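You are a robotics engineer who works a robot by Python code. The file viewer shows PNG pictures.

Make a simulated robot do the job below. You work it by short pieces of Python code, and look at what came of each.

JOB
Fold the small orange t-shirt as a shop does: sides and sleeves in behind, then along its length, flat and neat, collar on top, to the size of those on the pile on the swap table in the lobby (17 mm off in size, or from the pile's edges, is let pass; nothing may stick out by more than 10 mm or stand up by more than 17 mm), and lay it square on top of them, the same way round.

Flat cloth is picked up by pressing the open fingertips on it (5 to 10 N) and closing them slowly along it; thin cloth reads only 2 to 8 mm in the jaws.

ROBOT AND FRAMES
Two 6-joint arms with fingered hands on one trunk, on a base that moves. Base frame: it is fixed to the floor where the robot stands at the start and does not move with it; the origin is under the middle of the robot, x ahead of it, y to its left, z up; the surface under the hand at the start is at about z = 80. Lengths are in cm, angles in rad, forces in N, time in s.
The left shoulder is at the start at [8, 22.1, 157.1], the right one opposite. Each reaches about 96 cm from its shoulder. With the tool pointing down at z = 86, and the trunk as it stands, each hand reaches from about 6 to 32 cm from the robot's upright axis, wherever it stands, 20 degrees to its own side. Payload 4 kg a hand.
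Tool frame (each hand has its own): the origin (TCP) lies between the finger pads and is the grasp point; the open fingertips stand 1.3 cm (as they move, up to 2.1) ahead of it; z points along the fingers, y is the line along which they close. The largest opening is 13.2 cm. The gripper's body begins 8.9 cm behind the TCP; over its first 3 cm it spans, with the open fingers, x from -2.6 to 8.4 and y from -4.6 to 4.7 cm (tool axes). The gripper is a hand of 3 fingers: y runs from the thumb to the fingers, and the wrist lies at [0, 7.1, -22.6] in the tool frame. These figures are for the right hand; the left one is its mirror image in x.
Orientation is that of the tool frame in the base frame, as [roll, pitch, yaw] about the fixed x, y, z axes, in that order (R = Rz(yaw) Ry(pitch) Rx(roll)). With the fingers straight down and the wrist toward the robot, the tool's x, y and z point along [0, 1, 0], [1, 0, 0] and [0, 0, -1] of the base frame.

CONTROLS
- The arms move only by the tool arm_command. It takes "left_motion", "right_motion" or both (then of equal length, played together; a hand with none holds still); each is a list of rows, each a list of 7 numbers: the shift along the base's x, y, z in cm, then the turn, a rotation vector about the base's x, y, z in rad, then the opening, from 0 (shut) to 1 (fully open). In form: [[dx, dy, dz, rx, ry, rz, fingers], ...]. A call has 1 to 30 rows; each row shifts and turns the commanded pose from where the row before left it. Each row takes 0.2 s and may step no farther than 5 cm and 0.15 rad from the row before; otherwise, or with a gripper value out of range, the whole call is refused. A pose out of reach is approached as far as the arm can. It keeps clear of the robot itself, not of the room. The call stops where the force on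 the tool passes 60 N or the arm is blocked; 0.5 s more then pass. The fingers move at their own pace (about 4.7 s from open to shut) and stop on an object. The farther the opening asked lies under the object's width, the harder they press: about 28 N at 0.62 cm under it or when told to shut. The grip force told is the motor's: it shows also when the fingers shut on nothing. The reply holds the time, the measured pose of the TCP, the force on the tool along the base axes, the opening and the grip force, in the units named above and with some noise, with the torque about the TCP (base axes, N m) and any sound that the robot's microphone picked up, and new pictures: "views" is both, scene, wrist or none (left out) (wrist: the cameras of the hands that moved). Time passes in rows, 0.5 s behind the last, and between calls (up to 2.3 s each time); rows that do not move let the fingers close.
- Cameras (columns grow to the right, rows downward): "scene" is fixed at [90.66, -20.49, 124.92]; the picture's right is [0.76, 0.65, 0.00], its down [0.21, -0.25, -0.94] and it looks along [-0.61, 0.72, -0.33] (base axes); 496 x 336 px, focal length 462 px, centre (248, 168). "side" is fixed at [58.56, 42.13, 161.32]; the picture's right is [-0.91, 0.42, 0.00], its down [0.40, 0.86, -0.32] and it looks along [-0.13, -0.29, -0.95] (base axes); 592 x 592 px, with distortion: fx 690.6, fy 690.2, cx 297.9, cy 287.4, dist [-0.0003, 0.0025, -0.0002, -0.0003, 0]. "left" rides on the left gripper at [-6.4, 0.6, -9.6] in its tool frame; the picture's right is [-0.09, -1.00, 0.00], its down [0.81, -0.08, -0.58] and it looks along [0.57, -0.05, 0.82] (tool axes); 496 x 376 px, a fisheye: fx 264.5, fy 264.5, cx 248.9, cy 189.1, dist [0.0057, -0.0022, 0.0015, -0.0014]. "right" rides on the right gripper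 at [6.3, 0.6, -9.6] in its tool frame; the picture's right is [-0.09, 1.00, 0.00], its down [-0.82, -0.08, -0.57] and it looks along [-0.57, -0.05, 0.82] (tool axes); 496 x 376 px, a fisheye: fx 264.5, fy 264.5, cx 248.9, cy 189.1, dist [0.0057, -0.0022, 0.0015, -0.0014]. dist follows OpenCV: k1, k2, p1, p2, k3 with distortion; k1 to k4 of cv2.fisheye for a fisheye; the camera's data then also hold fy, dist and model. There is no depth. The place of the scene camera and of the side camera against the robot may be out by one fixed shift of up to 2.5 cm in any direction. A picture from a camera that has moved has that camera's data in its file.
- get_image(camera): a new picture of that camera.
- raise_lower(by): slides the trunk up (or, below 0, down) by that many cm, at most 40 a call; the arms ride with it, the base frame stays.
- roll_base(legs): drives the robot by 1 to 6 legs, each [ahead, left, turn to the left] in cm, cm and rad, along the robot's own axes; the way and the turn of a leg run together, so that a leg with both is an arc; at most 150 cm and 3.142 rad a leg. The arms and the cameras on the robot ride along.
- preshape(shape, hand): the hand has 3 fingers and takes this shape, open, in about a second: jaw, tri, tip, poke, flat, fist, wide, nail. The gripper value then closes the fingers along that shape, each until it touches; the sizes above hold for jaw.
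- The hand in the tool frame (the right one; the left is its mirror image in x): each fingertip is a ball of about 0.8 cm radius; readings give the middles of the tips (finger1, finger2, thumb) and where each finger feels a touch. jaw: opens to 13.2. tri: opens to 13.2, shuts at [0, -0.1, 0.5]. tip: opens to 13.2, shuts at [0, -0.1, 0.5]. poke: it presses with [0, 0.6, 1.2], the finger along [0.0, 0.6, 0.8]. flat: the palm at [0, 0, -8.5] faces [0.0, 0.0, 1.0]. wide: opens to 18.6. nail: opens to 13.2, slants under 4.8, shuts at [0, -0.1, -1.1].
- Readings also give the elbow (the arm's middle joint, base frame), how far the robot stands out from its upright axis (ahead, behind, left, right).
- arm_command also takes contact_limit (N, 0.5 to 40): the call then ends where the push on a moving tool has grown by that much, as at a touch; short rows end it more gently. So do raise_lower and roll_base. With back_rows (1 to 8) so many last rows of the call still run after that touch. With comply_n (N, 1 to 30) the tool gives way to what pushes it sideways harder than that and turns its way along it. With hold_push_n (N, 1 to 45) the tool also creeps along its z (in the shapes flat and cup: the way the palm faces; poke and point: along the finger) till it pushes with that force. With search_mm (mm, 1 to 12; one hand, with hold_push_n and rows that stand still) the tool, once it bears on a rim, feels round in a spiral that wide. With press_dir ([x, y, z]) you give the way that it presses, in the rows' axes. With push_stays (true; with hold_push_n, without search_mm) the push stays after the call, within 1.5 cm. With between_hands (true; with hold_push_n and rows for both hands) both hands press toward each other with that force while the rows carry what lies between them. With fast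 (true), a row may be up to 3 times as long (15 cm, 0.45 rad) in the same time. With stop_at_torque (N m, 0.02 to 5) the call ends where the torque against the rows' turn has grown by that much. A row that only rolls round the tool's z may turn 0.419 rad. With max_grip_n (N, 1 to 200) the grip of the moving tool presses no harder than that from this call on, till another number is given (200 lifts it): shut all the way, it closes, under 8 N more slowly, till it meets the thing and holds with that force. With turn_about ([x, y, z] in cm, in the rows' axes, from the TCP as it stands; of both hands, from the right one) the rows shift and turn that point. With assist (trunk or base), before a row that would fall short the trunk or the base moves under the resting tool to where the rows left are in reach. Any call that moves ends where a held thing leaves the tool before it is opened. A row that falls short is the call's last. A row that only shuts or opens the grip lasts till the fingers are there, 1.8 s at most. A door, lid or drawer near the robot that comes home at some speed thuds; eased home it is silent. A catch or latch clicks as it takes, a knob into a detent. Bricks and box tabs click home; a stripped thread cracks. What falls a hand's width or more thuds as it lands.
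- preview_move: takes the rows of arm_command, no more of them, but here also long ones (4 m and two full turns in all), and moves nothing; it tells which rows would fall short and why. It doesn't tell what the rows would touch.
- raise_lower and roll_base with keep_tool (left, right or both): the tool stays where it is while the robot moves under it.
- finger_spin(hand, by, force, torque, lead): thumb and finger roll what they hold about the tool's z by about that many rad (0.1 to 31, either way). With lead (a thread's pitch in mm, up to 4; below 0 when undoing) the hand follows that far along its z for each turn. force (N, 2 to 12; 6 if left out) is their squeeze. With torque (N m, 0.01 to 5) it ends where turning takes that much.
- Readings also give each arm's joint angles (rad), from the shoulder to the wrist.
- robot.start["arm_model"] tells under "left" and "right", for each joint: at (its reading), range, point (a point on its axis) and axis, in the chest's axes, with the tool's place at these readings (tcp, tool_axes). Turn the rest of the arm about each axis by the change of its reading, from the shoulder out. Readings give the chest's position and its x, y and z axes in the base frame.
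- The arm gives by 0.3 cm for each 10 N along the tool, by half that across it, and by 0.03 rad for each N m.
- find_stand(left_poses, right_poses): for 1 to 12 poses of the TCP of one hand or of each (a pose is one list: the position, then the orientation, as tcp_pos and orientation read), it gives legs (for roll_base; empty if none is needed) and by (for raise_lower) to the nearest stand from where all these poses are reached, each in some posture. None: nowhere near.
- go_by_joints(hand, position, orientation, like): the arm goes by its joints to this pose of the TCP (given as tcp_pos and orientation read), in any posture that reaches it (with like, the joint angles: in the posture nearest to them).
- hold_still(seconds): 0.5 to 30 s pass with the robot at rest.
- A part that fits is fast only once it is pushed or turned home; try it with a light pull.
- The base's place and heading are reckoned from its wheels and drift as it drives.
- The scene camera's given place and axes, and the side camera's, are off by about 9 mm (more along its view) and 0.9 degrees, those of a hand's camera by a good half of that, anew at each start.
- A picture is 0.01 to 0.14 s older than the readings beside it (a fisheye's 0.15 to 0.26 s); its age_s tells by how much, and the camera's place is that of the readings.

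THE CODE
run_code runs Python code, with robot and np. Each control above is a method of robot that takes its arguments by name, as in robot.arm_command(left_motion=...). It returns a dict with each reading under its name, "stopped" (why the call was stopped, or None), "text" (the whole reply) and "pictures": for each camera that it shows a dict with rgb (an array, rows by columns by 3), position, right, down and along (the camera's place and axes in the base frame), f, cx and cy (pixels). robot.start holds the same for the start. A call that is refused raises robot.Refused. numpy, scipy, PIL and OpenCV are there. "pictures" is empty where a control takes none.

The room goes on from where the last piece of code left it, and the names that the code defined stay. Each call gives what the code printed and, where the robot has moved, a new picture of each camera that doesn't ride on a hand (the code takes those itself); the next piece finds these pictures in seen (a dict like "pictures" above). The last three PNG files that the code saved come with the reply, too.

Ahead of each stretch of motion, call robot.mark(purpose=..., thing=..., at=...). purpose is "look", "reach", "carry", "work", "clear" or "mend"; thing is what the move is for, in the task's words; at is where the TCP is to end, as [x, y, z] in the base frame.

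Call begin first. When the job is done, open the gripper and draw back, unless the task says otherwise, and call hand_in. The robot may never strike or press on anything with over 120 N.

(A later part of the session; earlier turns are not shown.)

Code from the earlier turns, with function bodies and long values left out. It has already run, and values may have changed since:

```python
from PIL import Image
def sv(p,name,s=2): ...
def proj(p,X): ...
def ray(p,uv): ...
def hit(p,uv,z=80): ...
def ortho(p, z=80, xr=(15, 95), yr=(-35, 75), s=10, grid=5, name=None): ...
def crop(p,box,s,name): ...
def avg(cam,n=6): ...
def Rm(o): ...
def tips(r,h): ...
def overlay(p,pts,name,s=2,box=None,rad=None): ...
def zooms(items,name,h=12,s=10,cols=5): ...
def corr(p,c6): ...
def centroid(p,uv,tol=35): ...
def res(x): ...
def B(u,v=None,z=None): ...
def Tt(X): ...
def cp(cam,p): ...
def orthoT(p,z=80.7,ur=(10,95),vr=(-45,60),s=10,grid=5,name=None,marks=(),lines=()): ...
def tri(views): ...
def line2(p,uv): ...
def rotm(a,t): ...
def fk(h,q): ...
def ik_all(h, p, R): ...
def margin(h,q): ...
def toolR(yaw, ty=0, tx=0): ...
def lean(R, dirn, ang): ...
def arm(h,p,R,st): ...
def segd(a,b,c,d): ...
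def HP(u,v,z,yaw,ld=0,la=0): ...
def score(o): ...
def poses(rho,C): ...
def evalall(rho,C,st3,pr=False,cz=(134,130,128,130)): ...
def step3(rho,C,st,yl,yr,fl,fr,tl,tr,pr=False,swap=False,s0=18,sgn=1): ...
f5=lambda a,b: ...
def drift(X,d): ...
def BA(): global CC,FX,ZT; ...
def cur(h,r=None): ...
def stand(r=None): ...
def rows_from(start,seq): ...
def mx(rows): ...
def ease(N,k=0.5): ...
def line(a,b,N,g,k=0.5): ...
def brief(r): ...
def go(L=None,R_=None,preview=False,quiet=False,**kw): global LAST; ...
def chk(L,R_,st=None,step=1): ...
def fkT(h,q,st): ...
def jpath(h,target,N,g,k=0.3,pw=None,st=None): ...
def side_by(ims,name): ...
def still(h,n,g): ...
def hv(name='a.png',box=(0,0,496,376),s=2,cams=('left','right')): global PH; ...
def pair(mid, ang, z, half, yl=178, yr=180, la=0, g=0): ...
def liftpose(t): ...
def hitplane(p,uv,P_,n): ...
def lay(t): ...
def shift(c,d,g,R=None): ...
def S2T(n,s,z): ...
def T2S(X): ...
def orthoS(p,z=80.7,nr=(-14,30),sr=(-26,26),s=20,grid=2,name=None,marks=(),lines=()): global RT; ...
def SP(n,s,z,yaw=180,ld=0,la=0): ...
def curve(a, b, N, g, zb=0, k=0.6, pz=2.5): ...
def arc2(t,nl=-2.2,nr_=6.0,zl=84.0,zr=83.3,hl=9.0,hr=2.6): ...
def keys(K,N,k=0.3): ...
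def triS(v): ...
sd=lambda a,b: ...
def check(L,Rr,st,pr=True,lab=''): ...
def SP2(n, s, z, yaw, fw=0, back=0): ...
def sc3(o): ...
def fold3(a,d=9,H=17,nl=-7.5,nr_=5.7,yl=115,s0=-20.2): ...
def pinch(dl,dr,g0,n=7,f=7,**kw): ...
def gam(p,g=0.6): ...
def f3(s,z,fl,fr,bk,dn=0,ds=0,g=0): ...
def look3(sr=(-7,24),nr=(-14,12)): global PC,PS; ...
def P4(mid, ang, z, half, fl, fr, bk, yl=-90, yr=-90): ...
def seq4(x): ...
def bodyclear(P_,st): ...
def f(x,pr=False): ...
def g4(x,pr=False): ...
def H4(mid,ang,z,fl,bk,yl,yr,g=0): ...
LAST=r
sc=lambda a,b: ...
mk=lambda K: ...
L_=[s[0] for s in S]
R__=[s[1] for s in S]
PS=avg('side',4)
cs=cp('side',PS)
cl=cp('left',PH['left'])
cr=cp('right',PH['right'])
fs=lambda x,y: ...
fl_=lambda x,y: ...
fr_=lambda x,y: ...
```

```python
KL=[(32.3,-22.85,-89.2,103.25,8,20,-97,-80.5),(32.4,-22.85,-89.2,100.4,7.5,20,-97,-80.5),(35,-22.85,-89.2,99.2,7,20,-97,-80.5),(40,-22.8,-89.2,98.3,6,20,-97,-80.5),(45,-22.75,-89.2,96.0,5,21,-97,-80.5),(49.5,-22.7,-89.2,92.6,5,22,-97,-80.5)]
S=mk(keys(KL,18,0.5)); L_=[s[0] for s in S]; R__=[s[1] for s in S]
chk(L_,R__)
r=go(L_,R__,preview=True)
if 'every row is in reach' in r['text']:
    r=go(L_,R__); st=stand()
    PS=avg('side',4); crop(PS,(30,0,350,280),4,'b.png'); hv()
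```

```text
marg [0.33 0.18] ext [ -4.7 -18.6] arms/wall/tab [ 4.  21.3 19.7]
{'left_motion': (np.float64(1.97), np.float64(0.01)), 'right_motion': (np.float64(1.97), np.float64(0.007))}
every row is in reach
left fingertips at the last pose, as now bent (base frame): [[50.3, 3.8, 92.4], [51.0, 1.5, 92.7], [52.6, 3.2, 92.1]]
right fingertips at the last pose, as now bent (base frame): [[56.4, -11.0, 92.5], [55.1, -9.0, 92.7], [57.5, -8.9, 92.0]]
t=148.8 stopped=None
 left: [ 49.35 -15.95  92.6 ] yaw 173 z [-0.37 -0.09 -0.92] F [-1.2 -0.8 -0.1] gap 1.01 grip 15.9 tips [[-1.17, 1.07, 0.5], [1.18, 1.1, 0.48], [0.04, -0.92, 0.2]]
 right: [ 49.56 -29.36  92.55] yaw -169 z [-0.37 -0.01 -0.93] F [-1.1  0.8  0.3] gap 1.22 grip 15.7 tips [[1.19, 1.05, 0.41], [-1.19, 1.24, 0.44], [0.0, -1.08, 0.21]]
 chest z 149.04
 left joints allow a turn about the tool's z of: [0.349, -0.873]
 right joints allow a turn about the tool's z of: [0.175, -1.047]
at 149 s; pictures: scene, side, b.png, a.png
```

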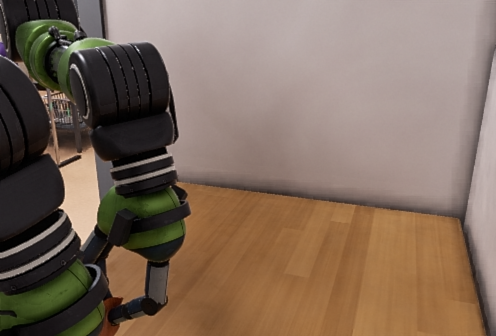

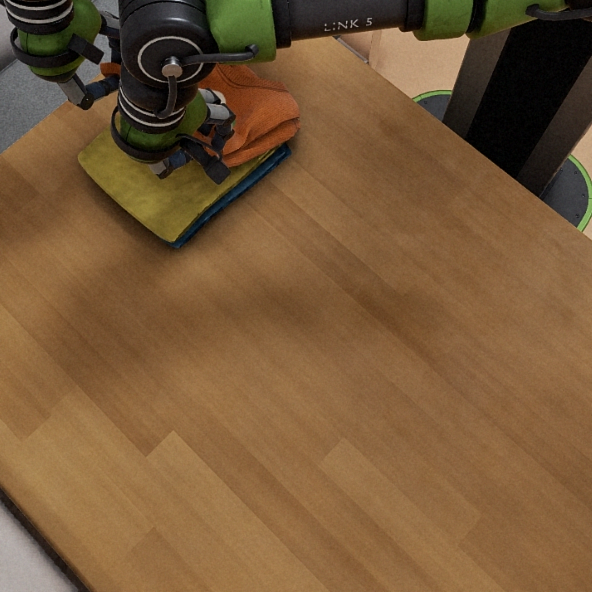

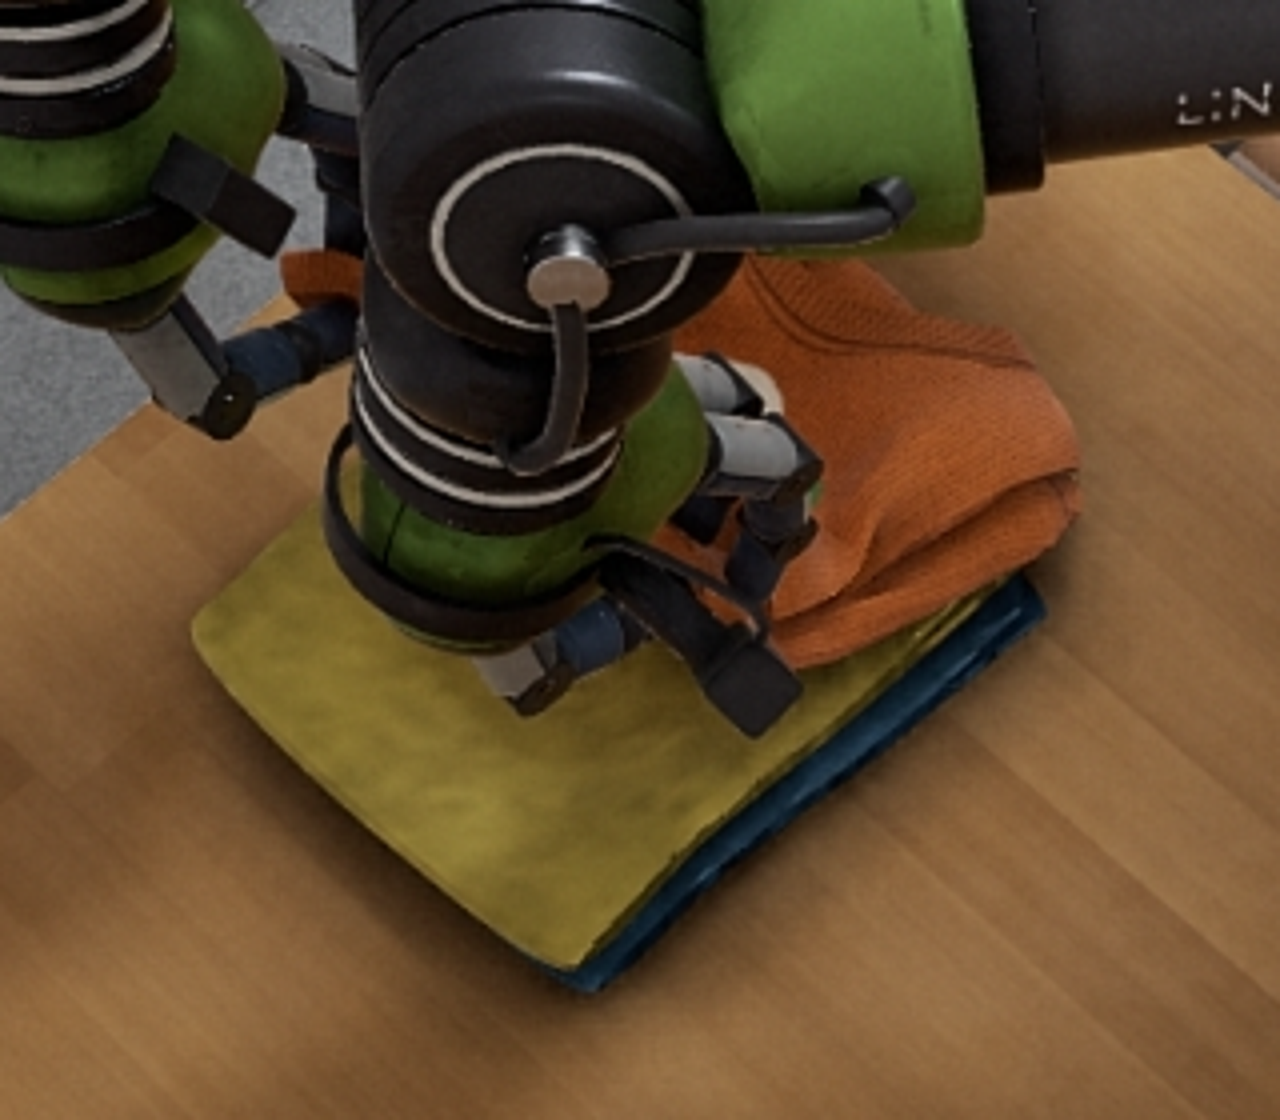

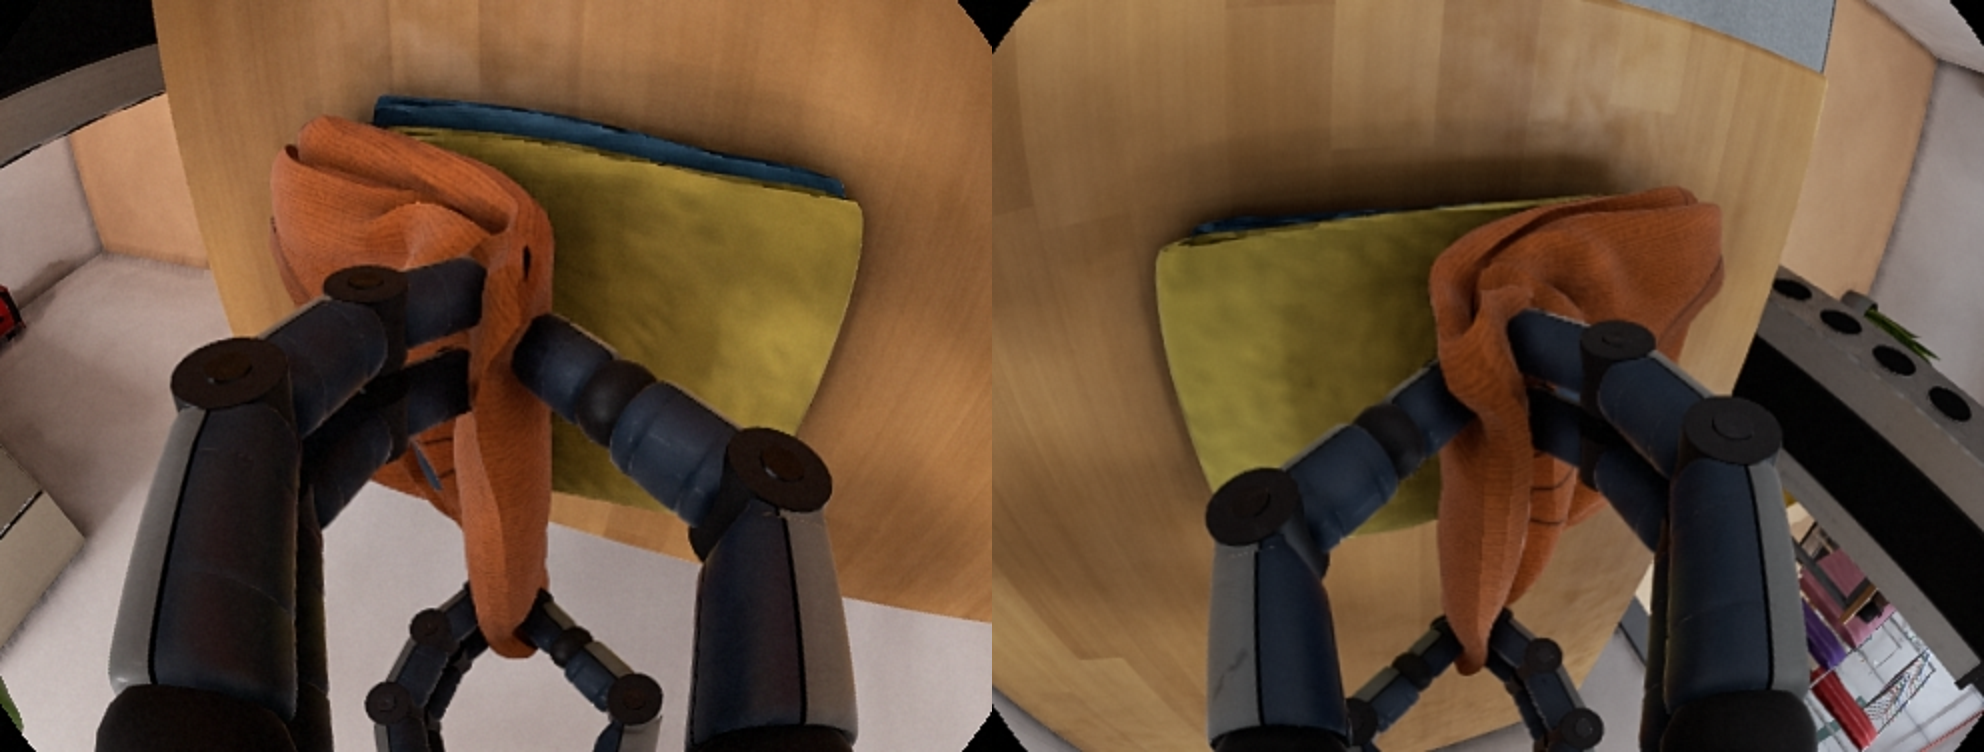

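```python
cs=cp('side',PS); cl=cp('left',PH['left']); cr=cp('right',PH['right'])
ur,vr=(28,66),(-38,-8)
side_by([orthoT(c,84.0,ur,vr,20,2) for c in [cs,cl,cr]],'b.png')
side_by([crop(PH['left'],(110,30,310,200),5,'tmp.jpg'),crop(PH['right'],(190,70,390,270),5,'tmp.jpg')],'a.png')
```

```text
at 149 s; pictures: b.png, a.png
```

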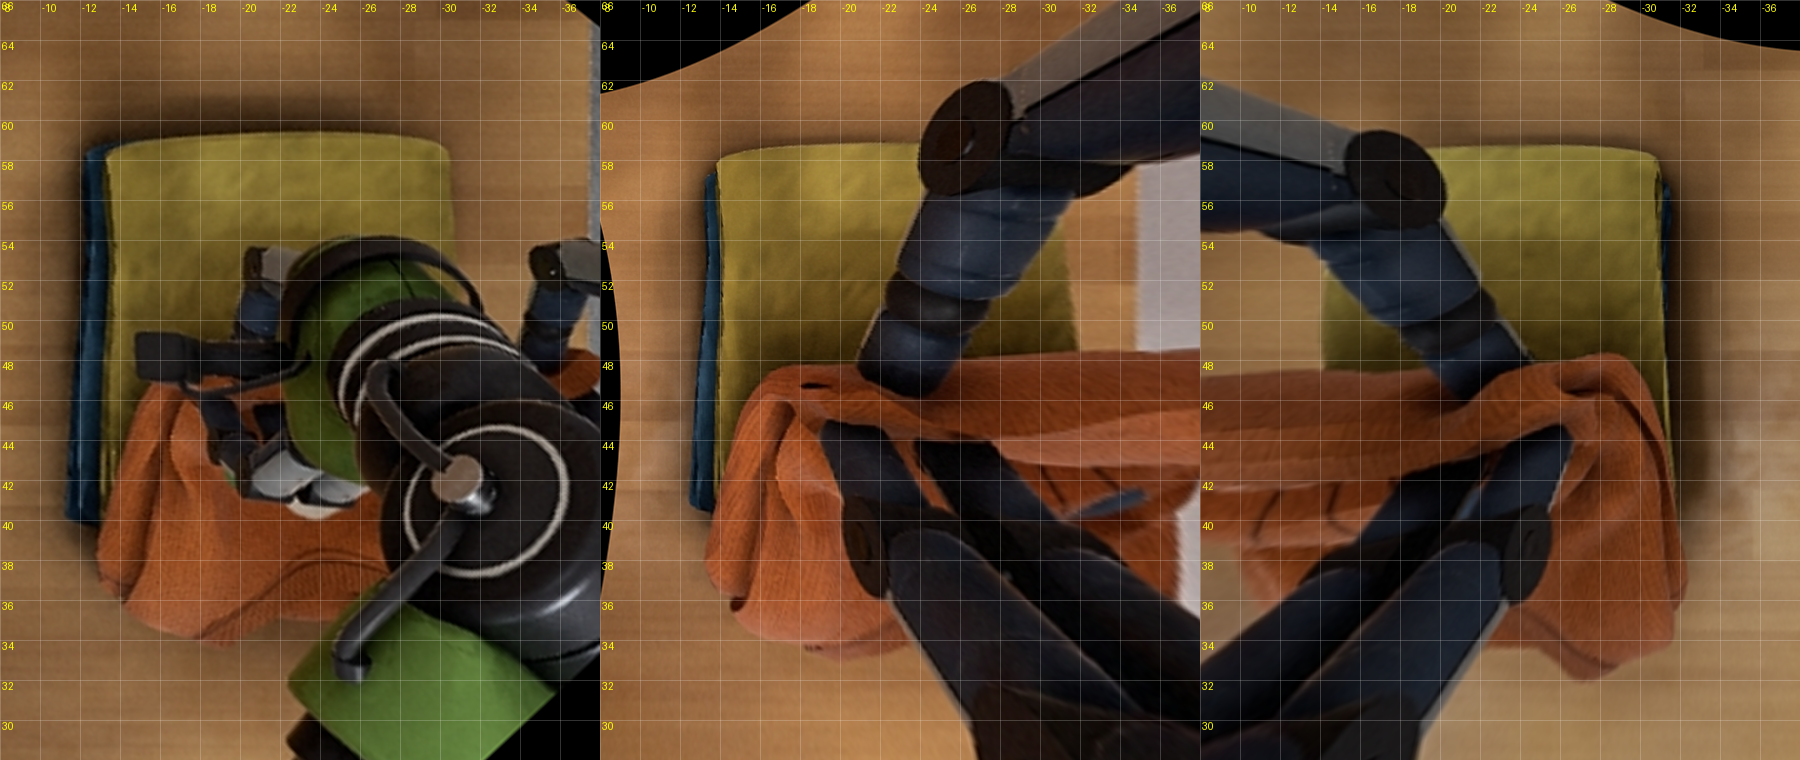

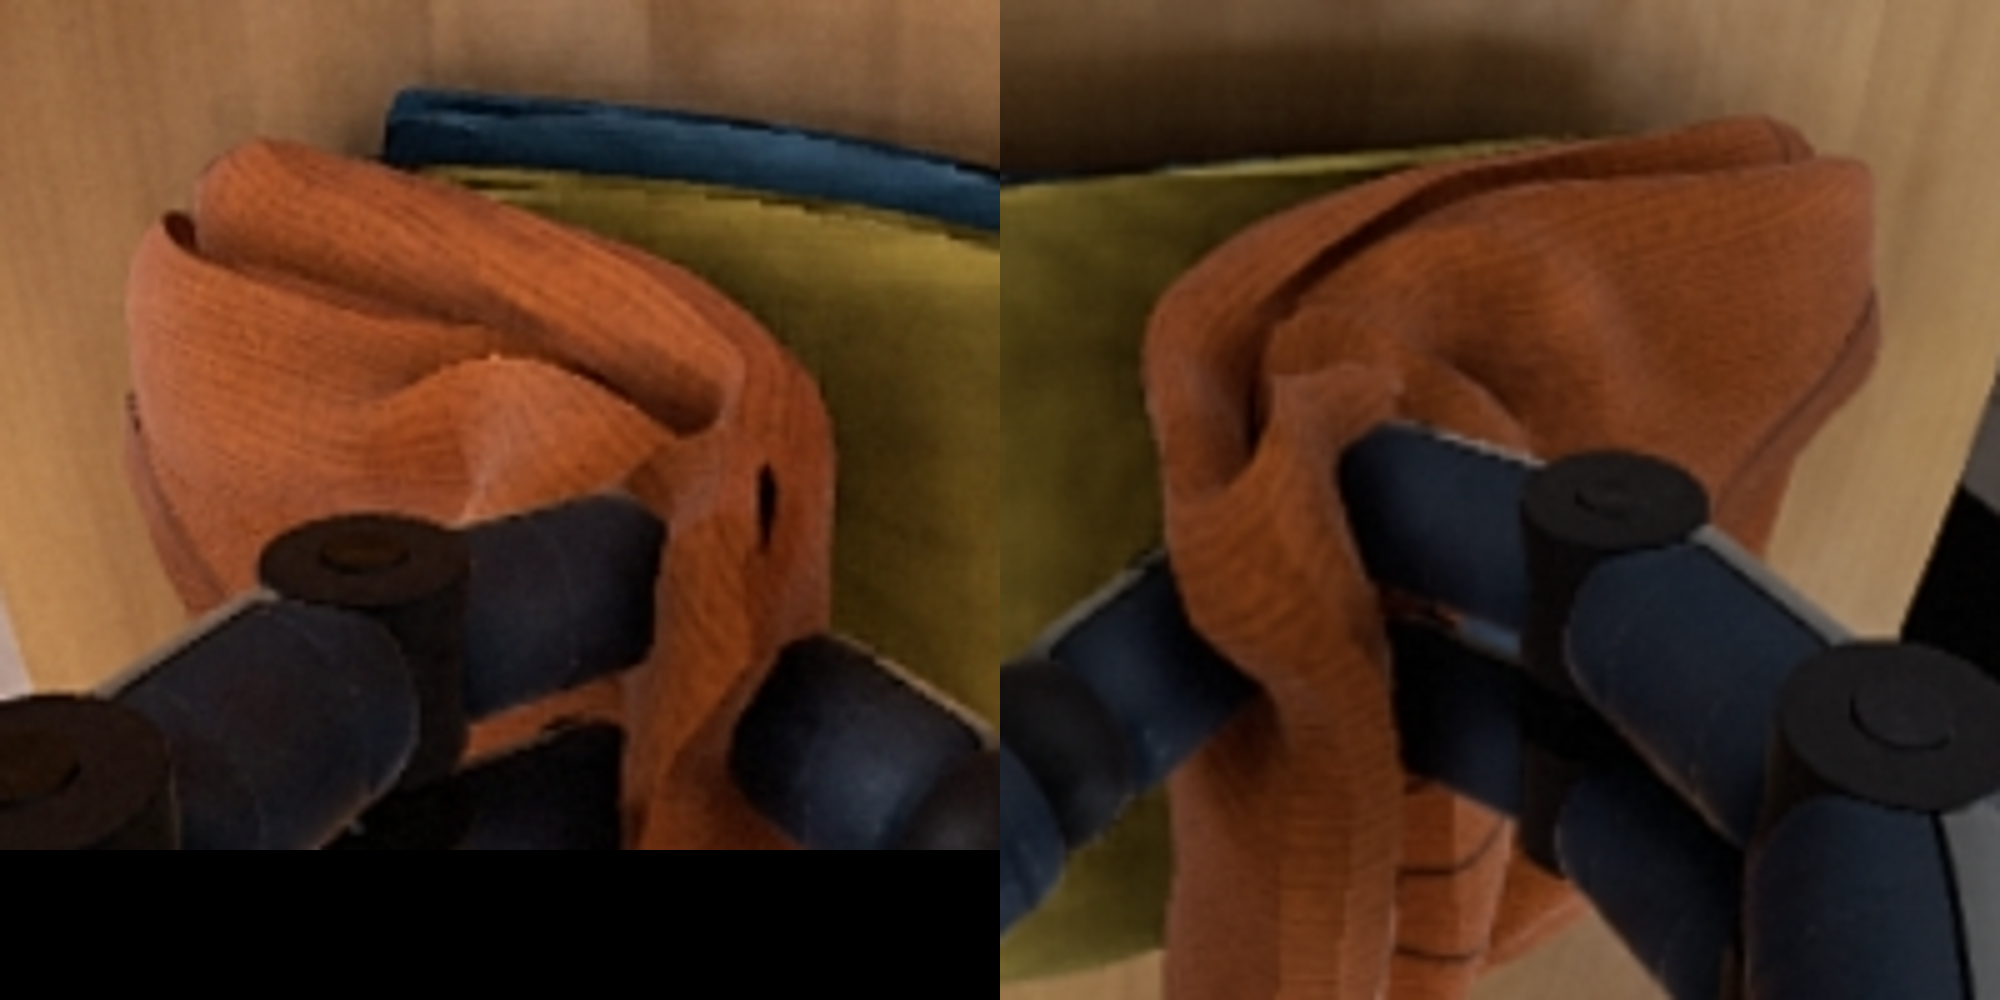

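```python
st=stand()
KK=[KL[-1],(53.5,-22.65,-89.2,89.2,5,23,-97,-80.5),(56.5,-22.6,-89.2,86.3,5,24,-97,-80.5),(57.5,-22.6,-89.2,85.6,5,24,-97,-80.5),(59.5,-22.6,-89.2,85.8,5,15,-97,-80.5),(63,-22.6,-89.2,86.5,5,5,-97,-80.5),(63,-22.6,-89.2,95,5,0,-97,-80.5)]
np.set_printoptions(suppress=True)
for cz in [137,135,133]:
    s2=(st[0],st[1],st[2],cz); print('chest',cz)
    for k in KK:
        P=mk([k])[0]; o=check(P[0][:2],P[1][:2],s2,False)
        print('  ',np.round(k[:6],1),None if o is None else np.round(o,2), None if o is None else round(bodyclear([P[0][:2],P[1][:2]],s2),1))
check(cur('left'),cur('right'),st)
check(cur('left'),cur('right'),(st[0],st[1],st[2],135))
print(LAST['left_joint angles'],LAST['right_joint angles'])
print(robot.start['arm_model']['right'])
```

```text
chest 137
   [ 49.5 -22.7 -89.2  92.6   5.   22. ] [  0.45   0.15  -9.92 -25.23   3.97  21.36  14.38] 12.0
   [ 53.5 -22.6 -89.2  89.2   5.   23. ] [  0.43   0.17  -5.41 -19.83   3.97  21.36  15.26] 14.6
   [ 56.5 -22.6 -89.2  86.3   5.   24. ] [  0.41   0.17  -1.72 -15.5    3.97  21.36  13.19] 17.5
   [ 57.5 -22.6 -89.2  85.6   5.   24. ] [  0.4    0.17  -0.67 -14.3    3.97  21.36  12.49] 18.8
   [ 59.5 -22.6 -89.2  85.8   5.   15. ] [  0.43   0.19  -2.07 -15.92   3.97  21.36  13.39] 17.0
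   [ 63.  -22.6 -89.2  86.5   5.    5. ] [  0.47   0.22  -2.53 -16.51   3.97  21.36  14.5 ] 16.4
   [ 63.  -22.6 -89.2  95.    5.    0. ] [  0.42   0.18  -6.84 -21.78   3.97  21.36  16.01] 15.0
chest 135
   [ 49.5 -22.7 -89.2  92.6   5.   22. ] [  0.4    0.1  -10.57 -26.09   3.97  21.36  12.67] 12.2
   [ 53.5 -22.6 -89.2  89.2   5.   23. ] [  0.43   0.16  -6.12 -20.73   3.97  21.36  13.51] 14.7
   [ 56.5 -22.6 -89.2  86.3   5.   24. ] [  0.4    0.16  -2.47 -16.44   3.97  21.36  13.19] 17.3
   [ 57.5 -22.6 -89.2  85.6   5.   24. ] [  0.4    0.17  -1.43 -15.24   3.97  21.36  12.49] 18.3
   [ 59.5 -22.6 -89.2  85.8   5.   15. ] [  0.42   0.18  -2.84 -16.88   3.97  21.36  13.39] 16.7
   [ 63.  -22.6 -89.2  86.5   5.    5. ] [  0.45   0.21  -3.3  -17.46   3.97  21.36  13.9 ] 16.3
   [ 63.  -22.6 -89.2  95.    5.    0. ] [  0.4    0.17  -7.41 -22.52   3.97  21.36  14.4 ] 15.2
chest 133
   [ 49.5 -22.7 -89.2  92.6   5.   22. ] [  0.36   0.04 -11.16 -26.87   3.97  21.36  11.02] 12.5
   [ 53.5 -22.6 -89.2  89.2   5.   23. ] [  0.42   0.15  -6.77 -21.57   3.97  21.36  11.81] 14.8
   [ 56.5 -22.6 -89.2  86.3   5.   24. ] [  0.4    0.16  -3.18 -17.32   3.97  21.36  12.68] 17.2
   [ 57.5 -22.6 -89.2  85.6   5.   24. ] [  0.39   0.16  -2.15 -16.13   3.97  21.36  12.49] 18.1
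   [ 59.5 -22.6 -89.2  85.8   5.   15. ] [  0.41   0.17  -3.56 -17.78   3.97  21.36  12.35] 16.7
   [ 63.  -22.6 -89.2  86.5   5.    5. ] [  0.43   0.2   -4.02 -18.37   3.97  21.36  12.14] 16.2
   [ 63.  -22.6 -89.2  95.    5.    0. ] [  0.39   0.16  -7.93 -23.19   3.97  21.36  12.84] 15.5
 marg 0.49 0.23 ext -4.9 -18.8 arms 3.9 wall 21.4 tab 19.7 [-0.79  0.6   0.96 -0.08 -1.22 -2.51] [ 0.35  0.1   1.69  0.17 -1.52  2.77]
 marg 0.40 0.10 ext -10.6 -26.1 arms 3.9 wall 21.4 tab 12.6 [-0.79  0.63  1.31 -0.08 -1.61 -2.55] [ 0.35  0.22  1.97  0.18 -1.91  2.84]
[-0.798, 0.592, 0.0, 0.976, -0.091, -1.23, -2.506] [0.363, 0.094, 0.0, 1.709, 0.178, -1.525, 2.766]
{'at': [-0.53582, 0.8224, 0.0, 0.60284, 0.37245, -2.02092, 0.59533], 'range': [[-1.8675, 1.8675], [-1.15192, 2.16421], [0.0, 0.0], [0.03491, 2.56563], [-2.86234, 2.86234], [-2.00713, 2.00713], [-3.00197, 3.00197]], 'point': [[7.41, -22.24, 10.38], [7.44, -22.23, 0.02], [14.56, -18.02, -7.61], [33.37, -6.86, -22.61], [42.23, -1.61, -27.92], [62.03, 10.14, -31.21], [57.55, 10.14, -36.59]], 'axis': [[0.0035, 0.0009, -1.0], [0.5105, -0.8599, 0.001], [0.0, 0.0, 0.0], [0.5105, -0.8599, 0.001], [0.8513, 0.5052, -0.1416], [0.4314, -0.8275, -0.3593], [-0.6393, 0.0006, -0.7689]], 'slides': [False, False, False, False, False, False, False], 'tcp': [55.06, 10.16, -53.8], 'tool_axes': [[-0.0002, 1.0, 0.0009], [1.0, 0.0001, 0.0045], [0.0045, 0.0009, -1.0]]}
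at 149 s; pictures: none, as the robot has not moved
```

```python
r=robot.raise_lower(by=-12,keep_tool='both'); LAST=r; st=stand(); brief(r)
KE=[(49.5,-22.7,-89.2,92.6,5,22,-97,-80.5),(53.5,-22.65,-89.2,89.4,4.5,23,-97,-80.5),(56.3,-22.6,-89.2,86.4,4,24,-97,-80.5)]
S=mk(keys(KE,10,0.6)); L_=[s[0] for s in S]; R__=[s[1] for s in S]
chk(L_,R__)
r=go(L_,R__,preview=True)
if 'every row is in reach' in r['text'] and abs(cur('left')[0][2]-92.6)<1 and abs(cur('right')[0][2]-92.6)<1:
    r=go(L_,R__); st=stand()
PS=avg('side',4); crop(PS,(30,0,350,280),4,'c.png'); hv()
cs=cp('side',PS); cl=cp('left',PH['left']); cr=cp('right',PH['right'])
side_by([orthoT(c,84.5,ur,vr,20,2) for c in [cs,cl,cr]],'b.png')
```

```text
t=151.4 stopped=None
 left: [ 49.45 -15.98  92.64] yaw 173 z [-0.37 -0.09 -0.93] F [-1.3 -0.5 -0.6] gap 1.01 grip 16.3 tips [[-1.17, 1.07, 0.5], [1.18, 1.1, 0.48], [0.04, -0.92, 0.2]]
 right: [ 49.58 -29.39  92.61] yaw -169 z [-0.37 -0.01 -0.93] F [-0.6  0.8 -0.1] gap 1.22 grip 16.5 tips [[1.19, 1.05, 0.41], [-1.19, 1.24, 0.44], [0.0, -1.08, 0.21]]
 chest z 137.06
marg [0.41 0.17] ext [ -1.7 -15.7] arms/wall/tab [ 3.7 21.4 13.3]
{'left_motion': (np.float64(1.25), np.float64(0.006)), 'right_motion': (np.float64(1.25), np.float64(0.007))}
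every row is in reach
left fingertips at the last pose, as now bent (base frame): [[56.6, 6.3, 86.2], [57.3, 4.1, 86.5], [58.8, 5.7, 85.8]]
right fingertips at the last pose, as now bent (base frame): [[62.7, -8.4, 86.3], [61.4, -6.4, 86.6], [63.8, -6.3, 85.8]]
t=154.5 stopped=None
 left: [ 56.11 -15.88  86.37] yaw 173 z [-0.4  -0.08 -0.91] F [-1.8 -0.9  1. ] gap 0.99 grip 16.2 tips [[-1.15, 1.25, 0.47], [1.18, 1.1, 0.48], [0.04, -0.92, 0.2]]
 right: [ 56.34 -29.22  86.41] yaw -169 z [-0.41 -0.   -0.91] F [-1.8  0.5  2.4] gap 1.2 grip 16.1 tips [[1.24, 1.27, 0.46], [-1.19, 1.24, 0.44], [0.06, -1.07, 0.26]]
 chest z 137.07
 left joints allow a turn about the tool's z of: [0.349, -0.349]
 right joints allow a turn about the tool's z of: [0.175, -1.047]
at 159 s; pictures: scene, side, c.png, a.png, b.png
```

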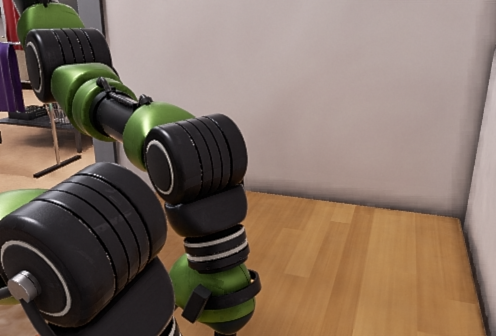

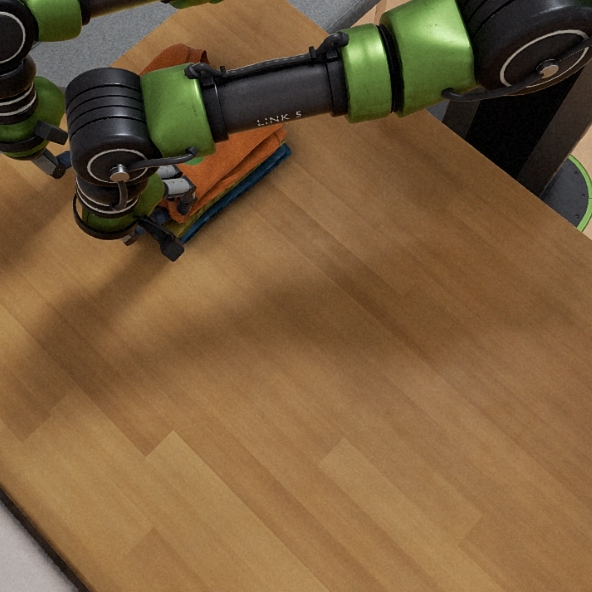

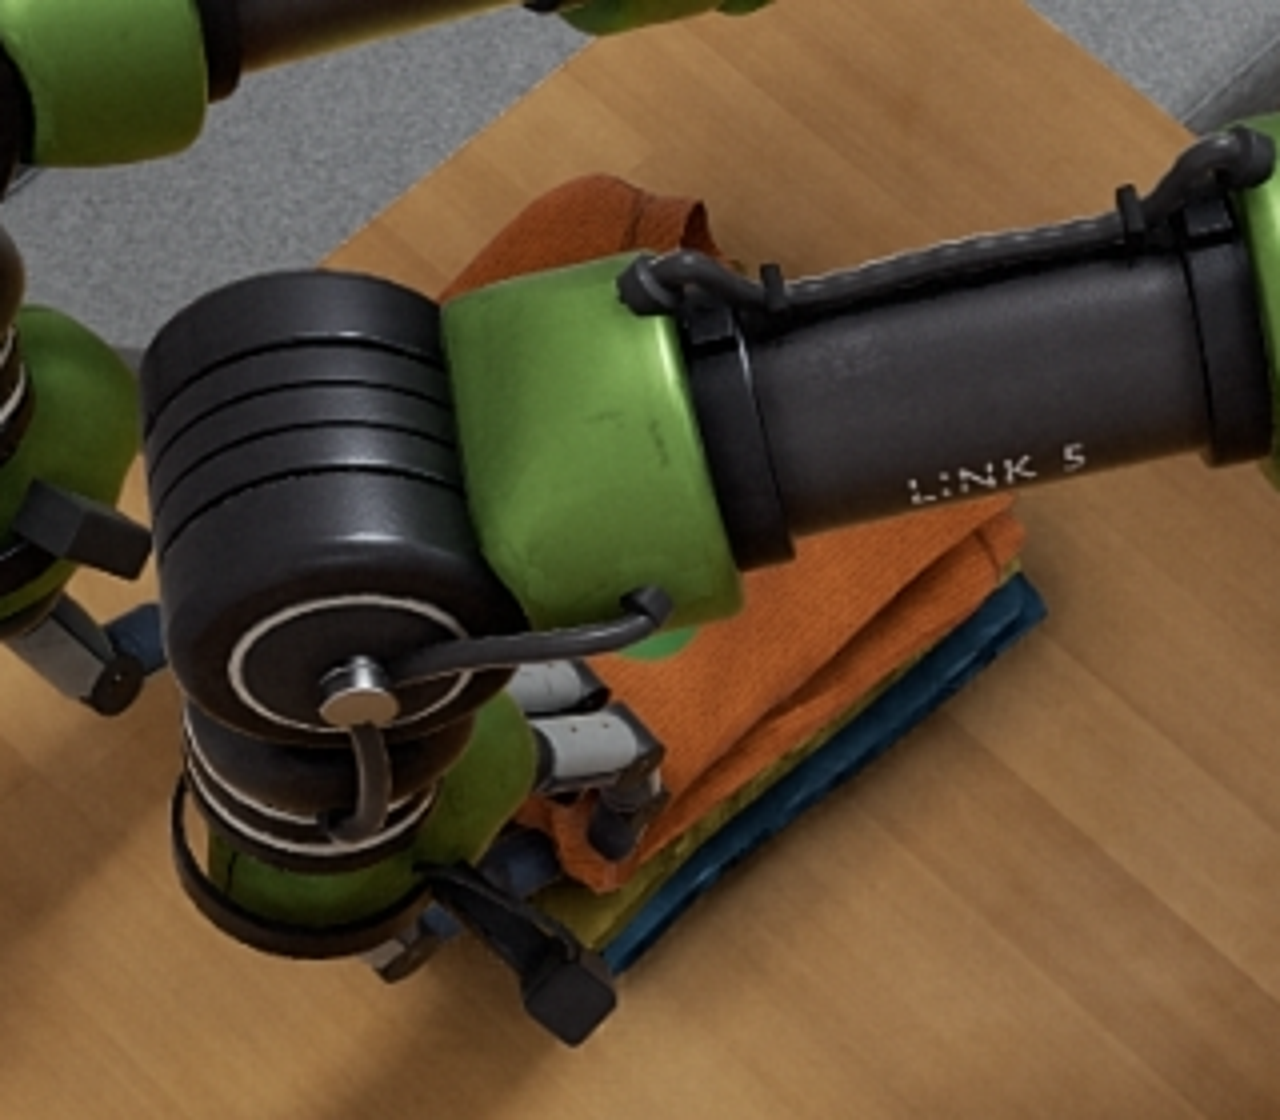

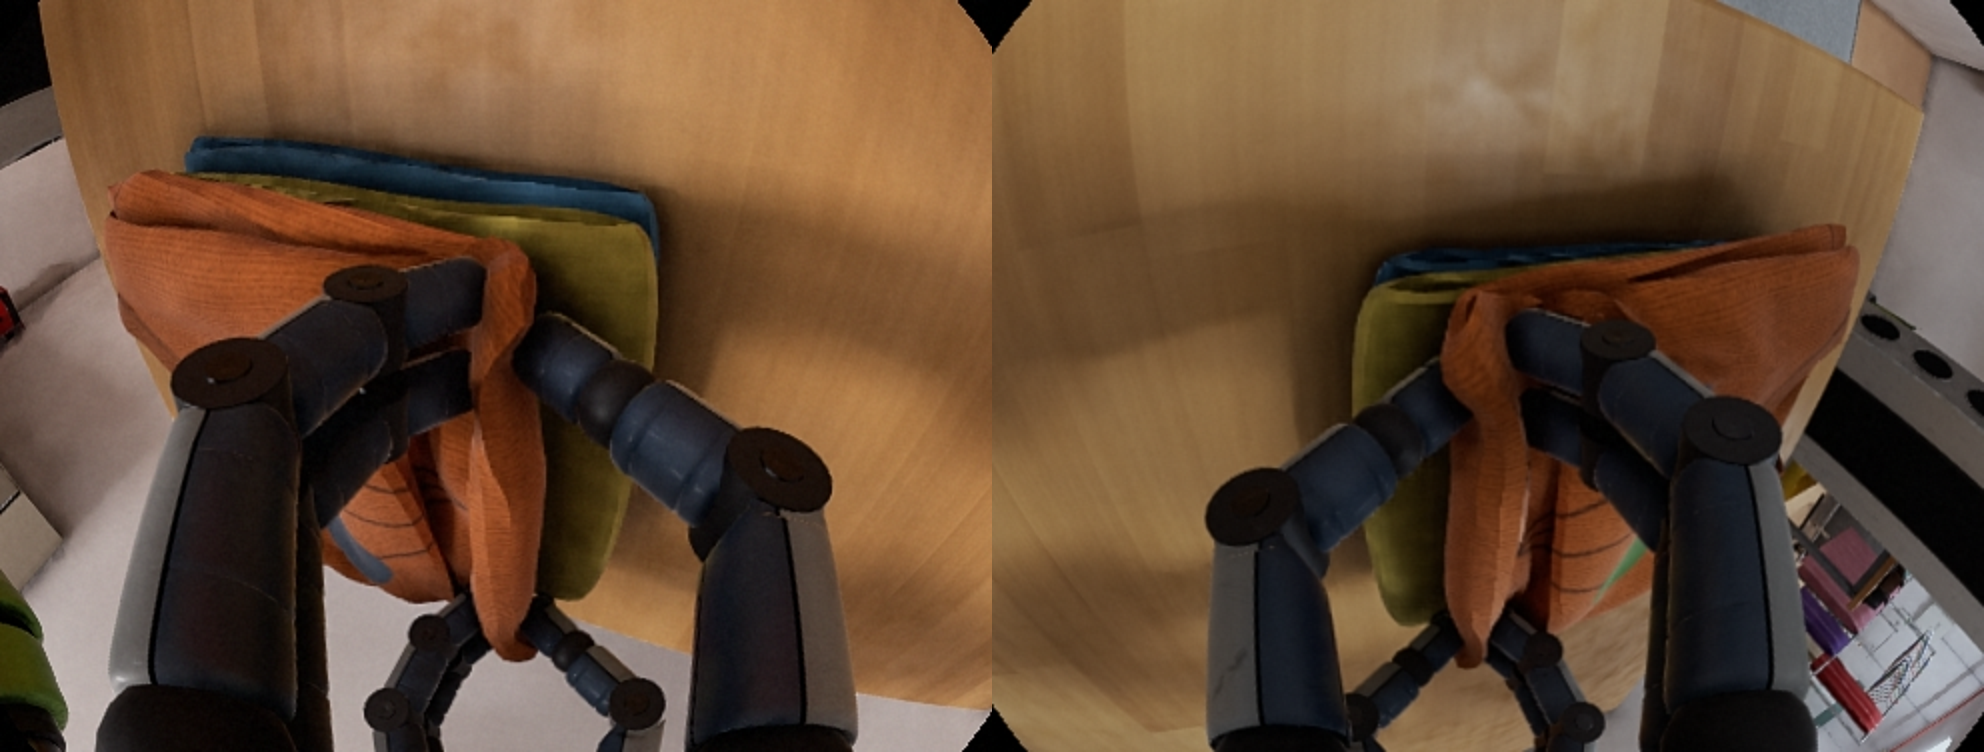

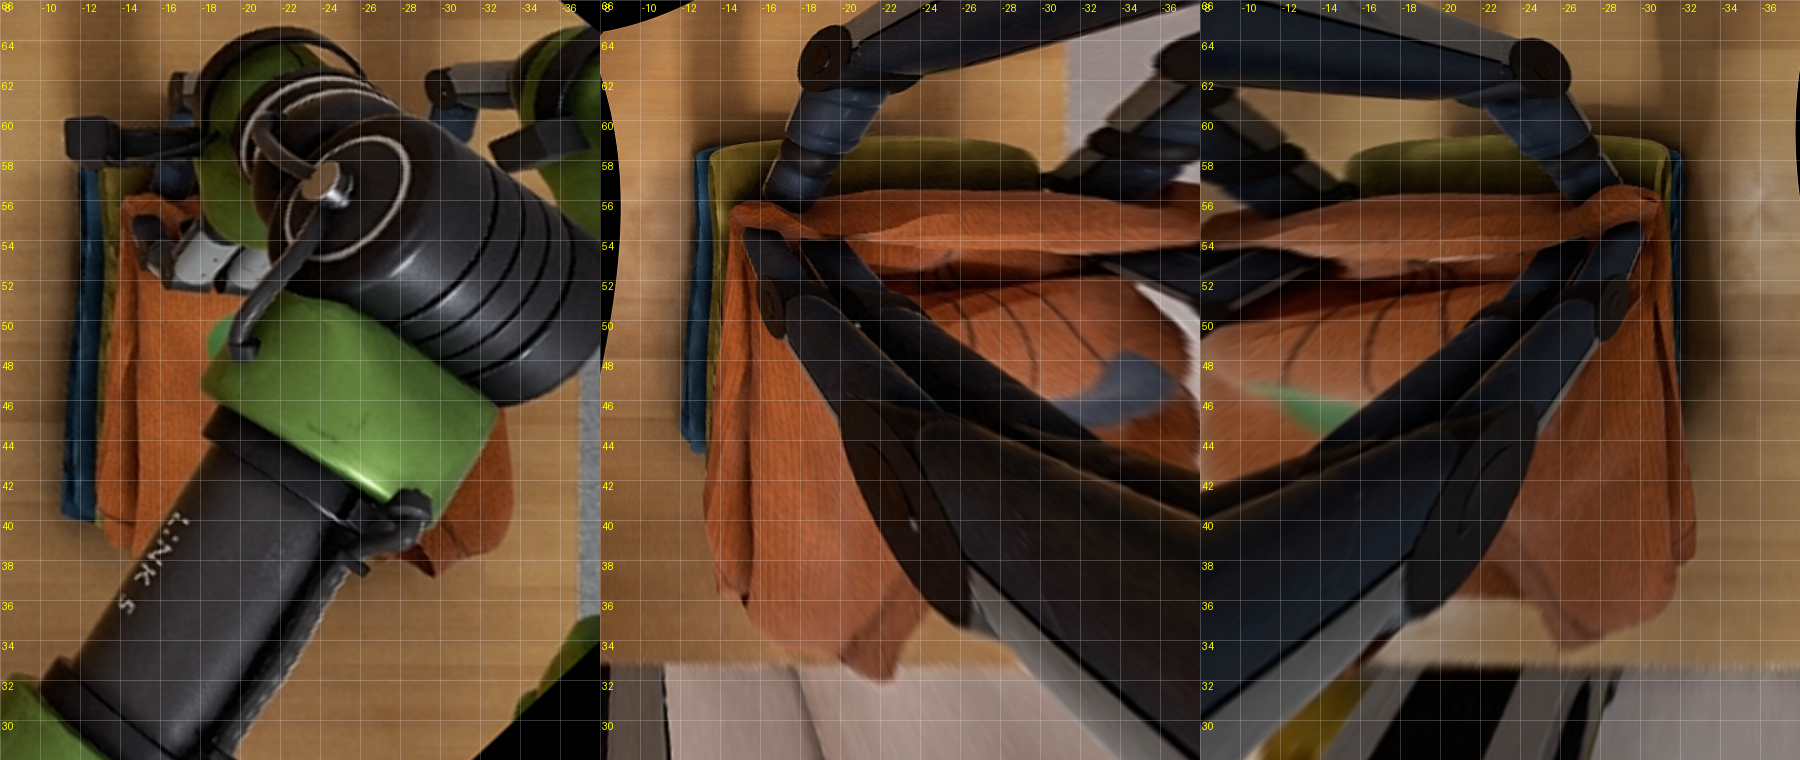

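```python
side_by([crop(gam(PS,.8),(150,25,230,85),10,'tmp.jpg'),crop(gam(PS,.8),(230,105,310,185),10,'tmp.jpg')],'c.png')
side_by([crop(gam(PH['left'],.8),(40,60,150,220),8,'tmp.jpg'),crop(gam(PH['right'],.8),(340,95,450,255),8,'tmp.jpg')],'a.png')
```

```text
at 159 s; pictures: c.png, a.png
```

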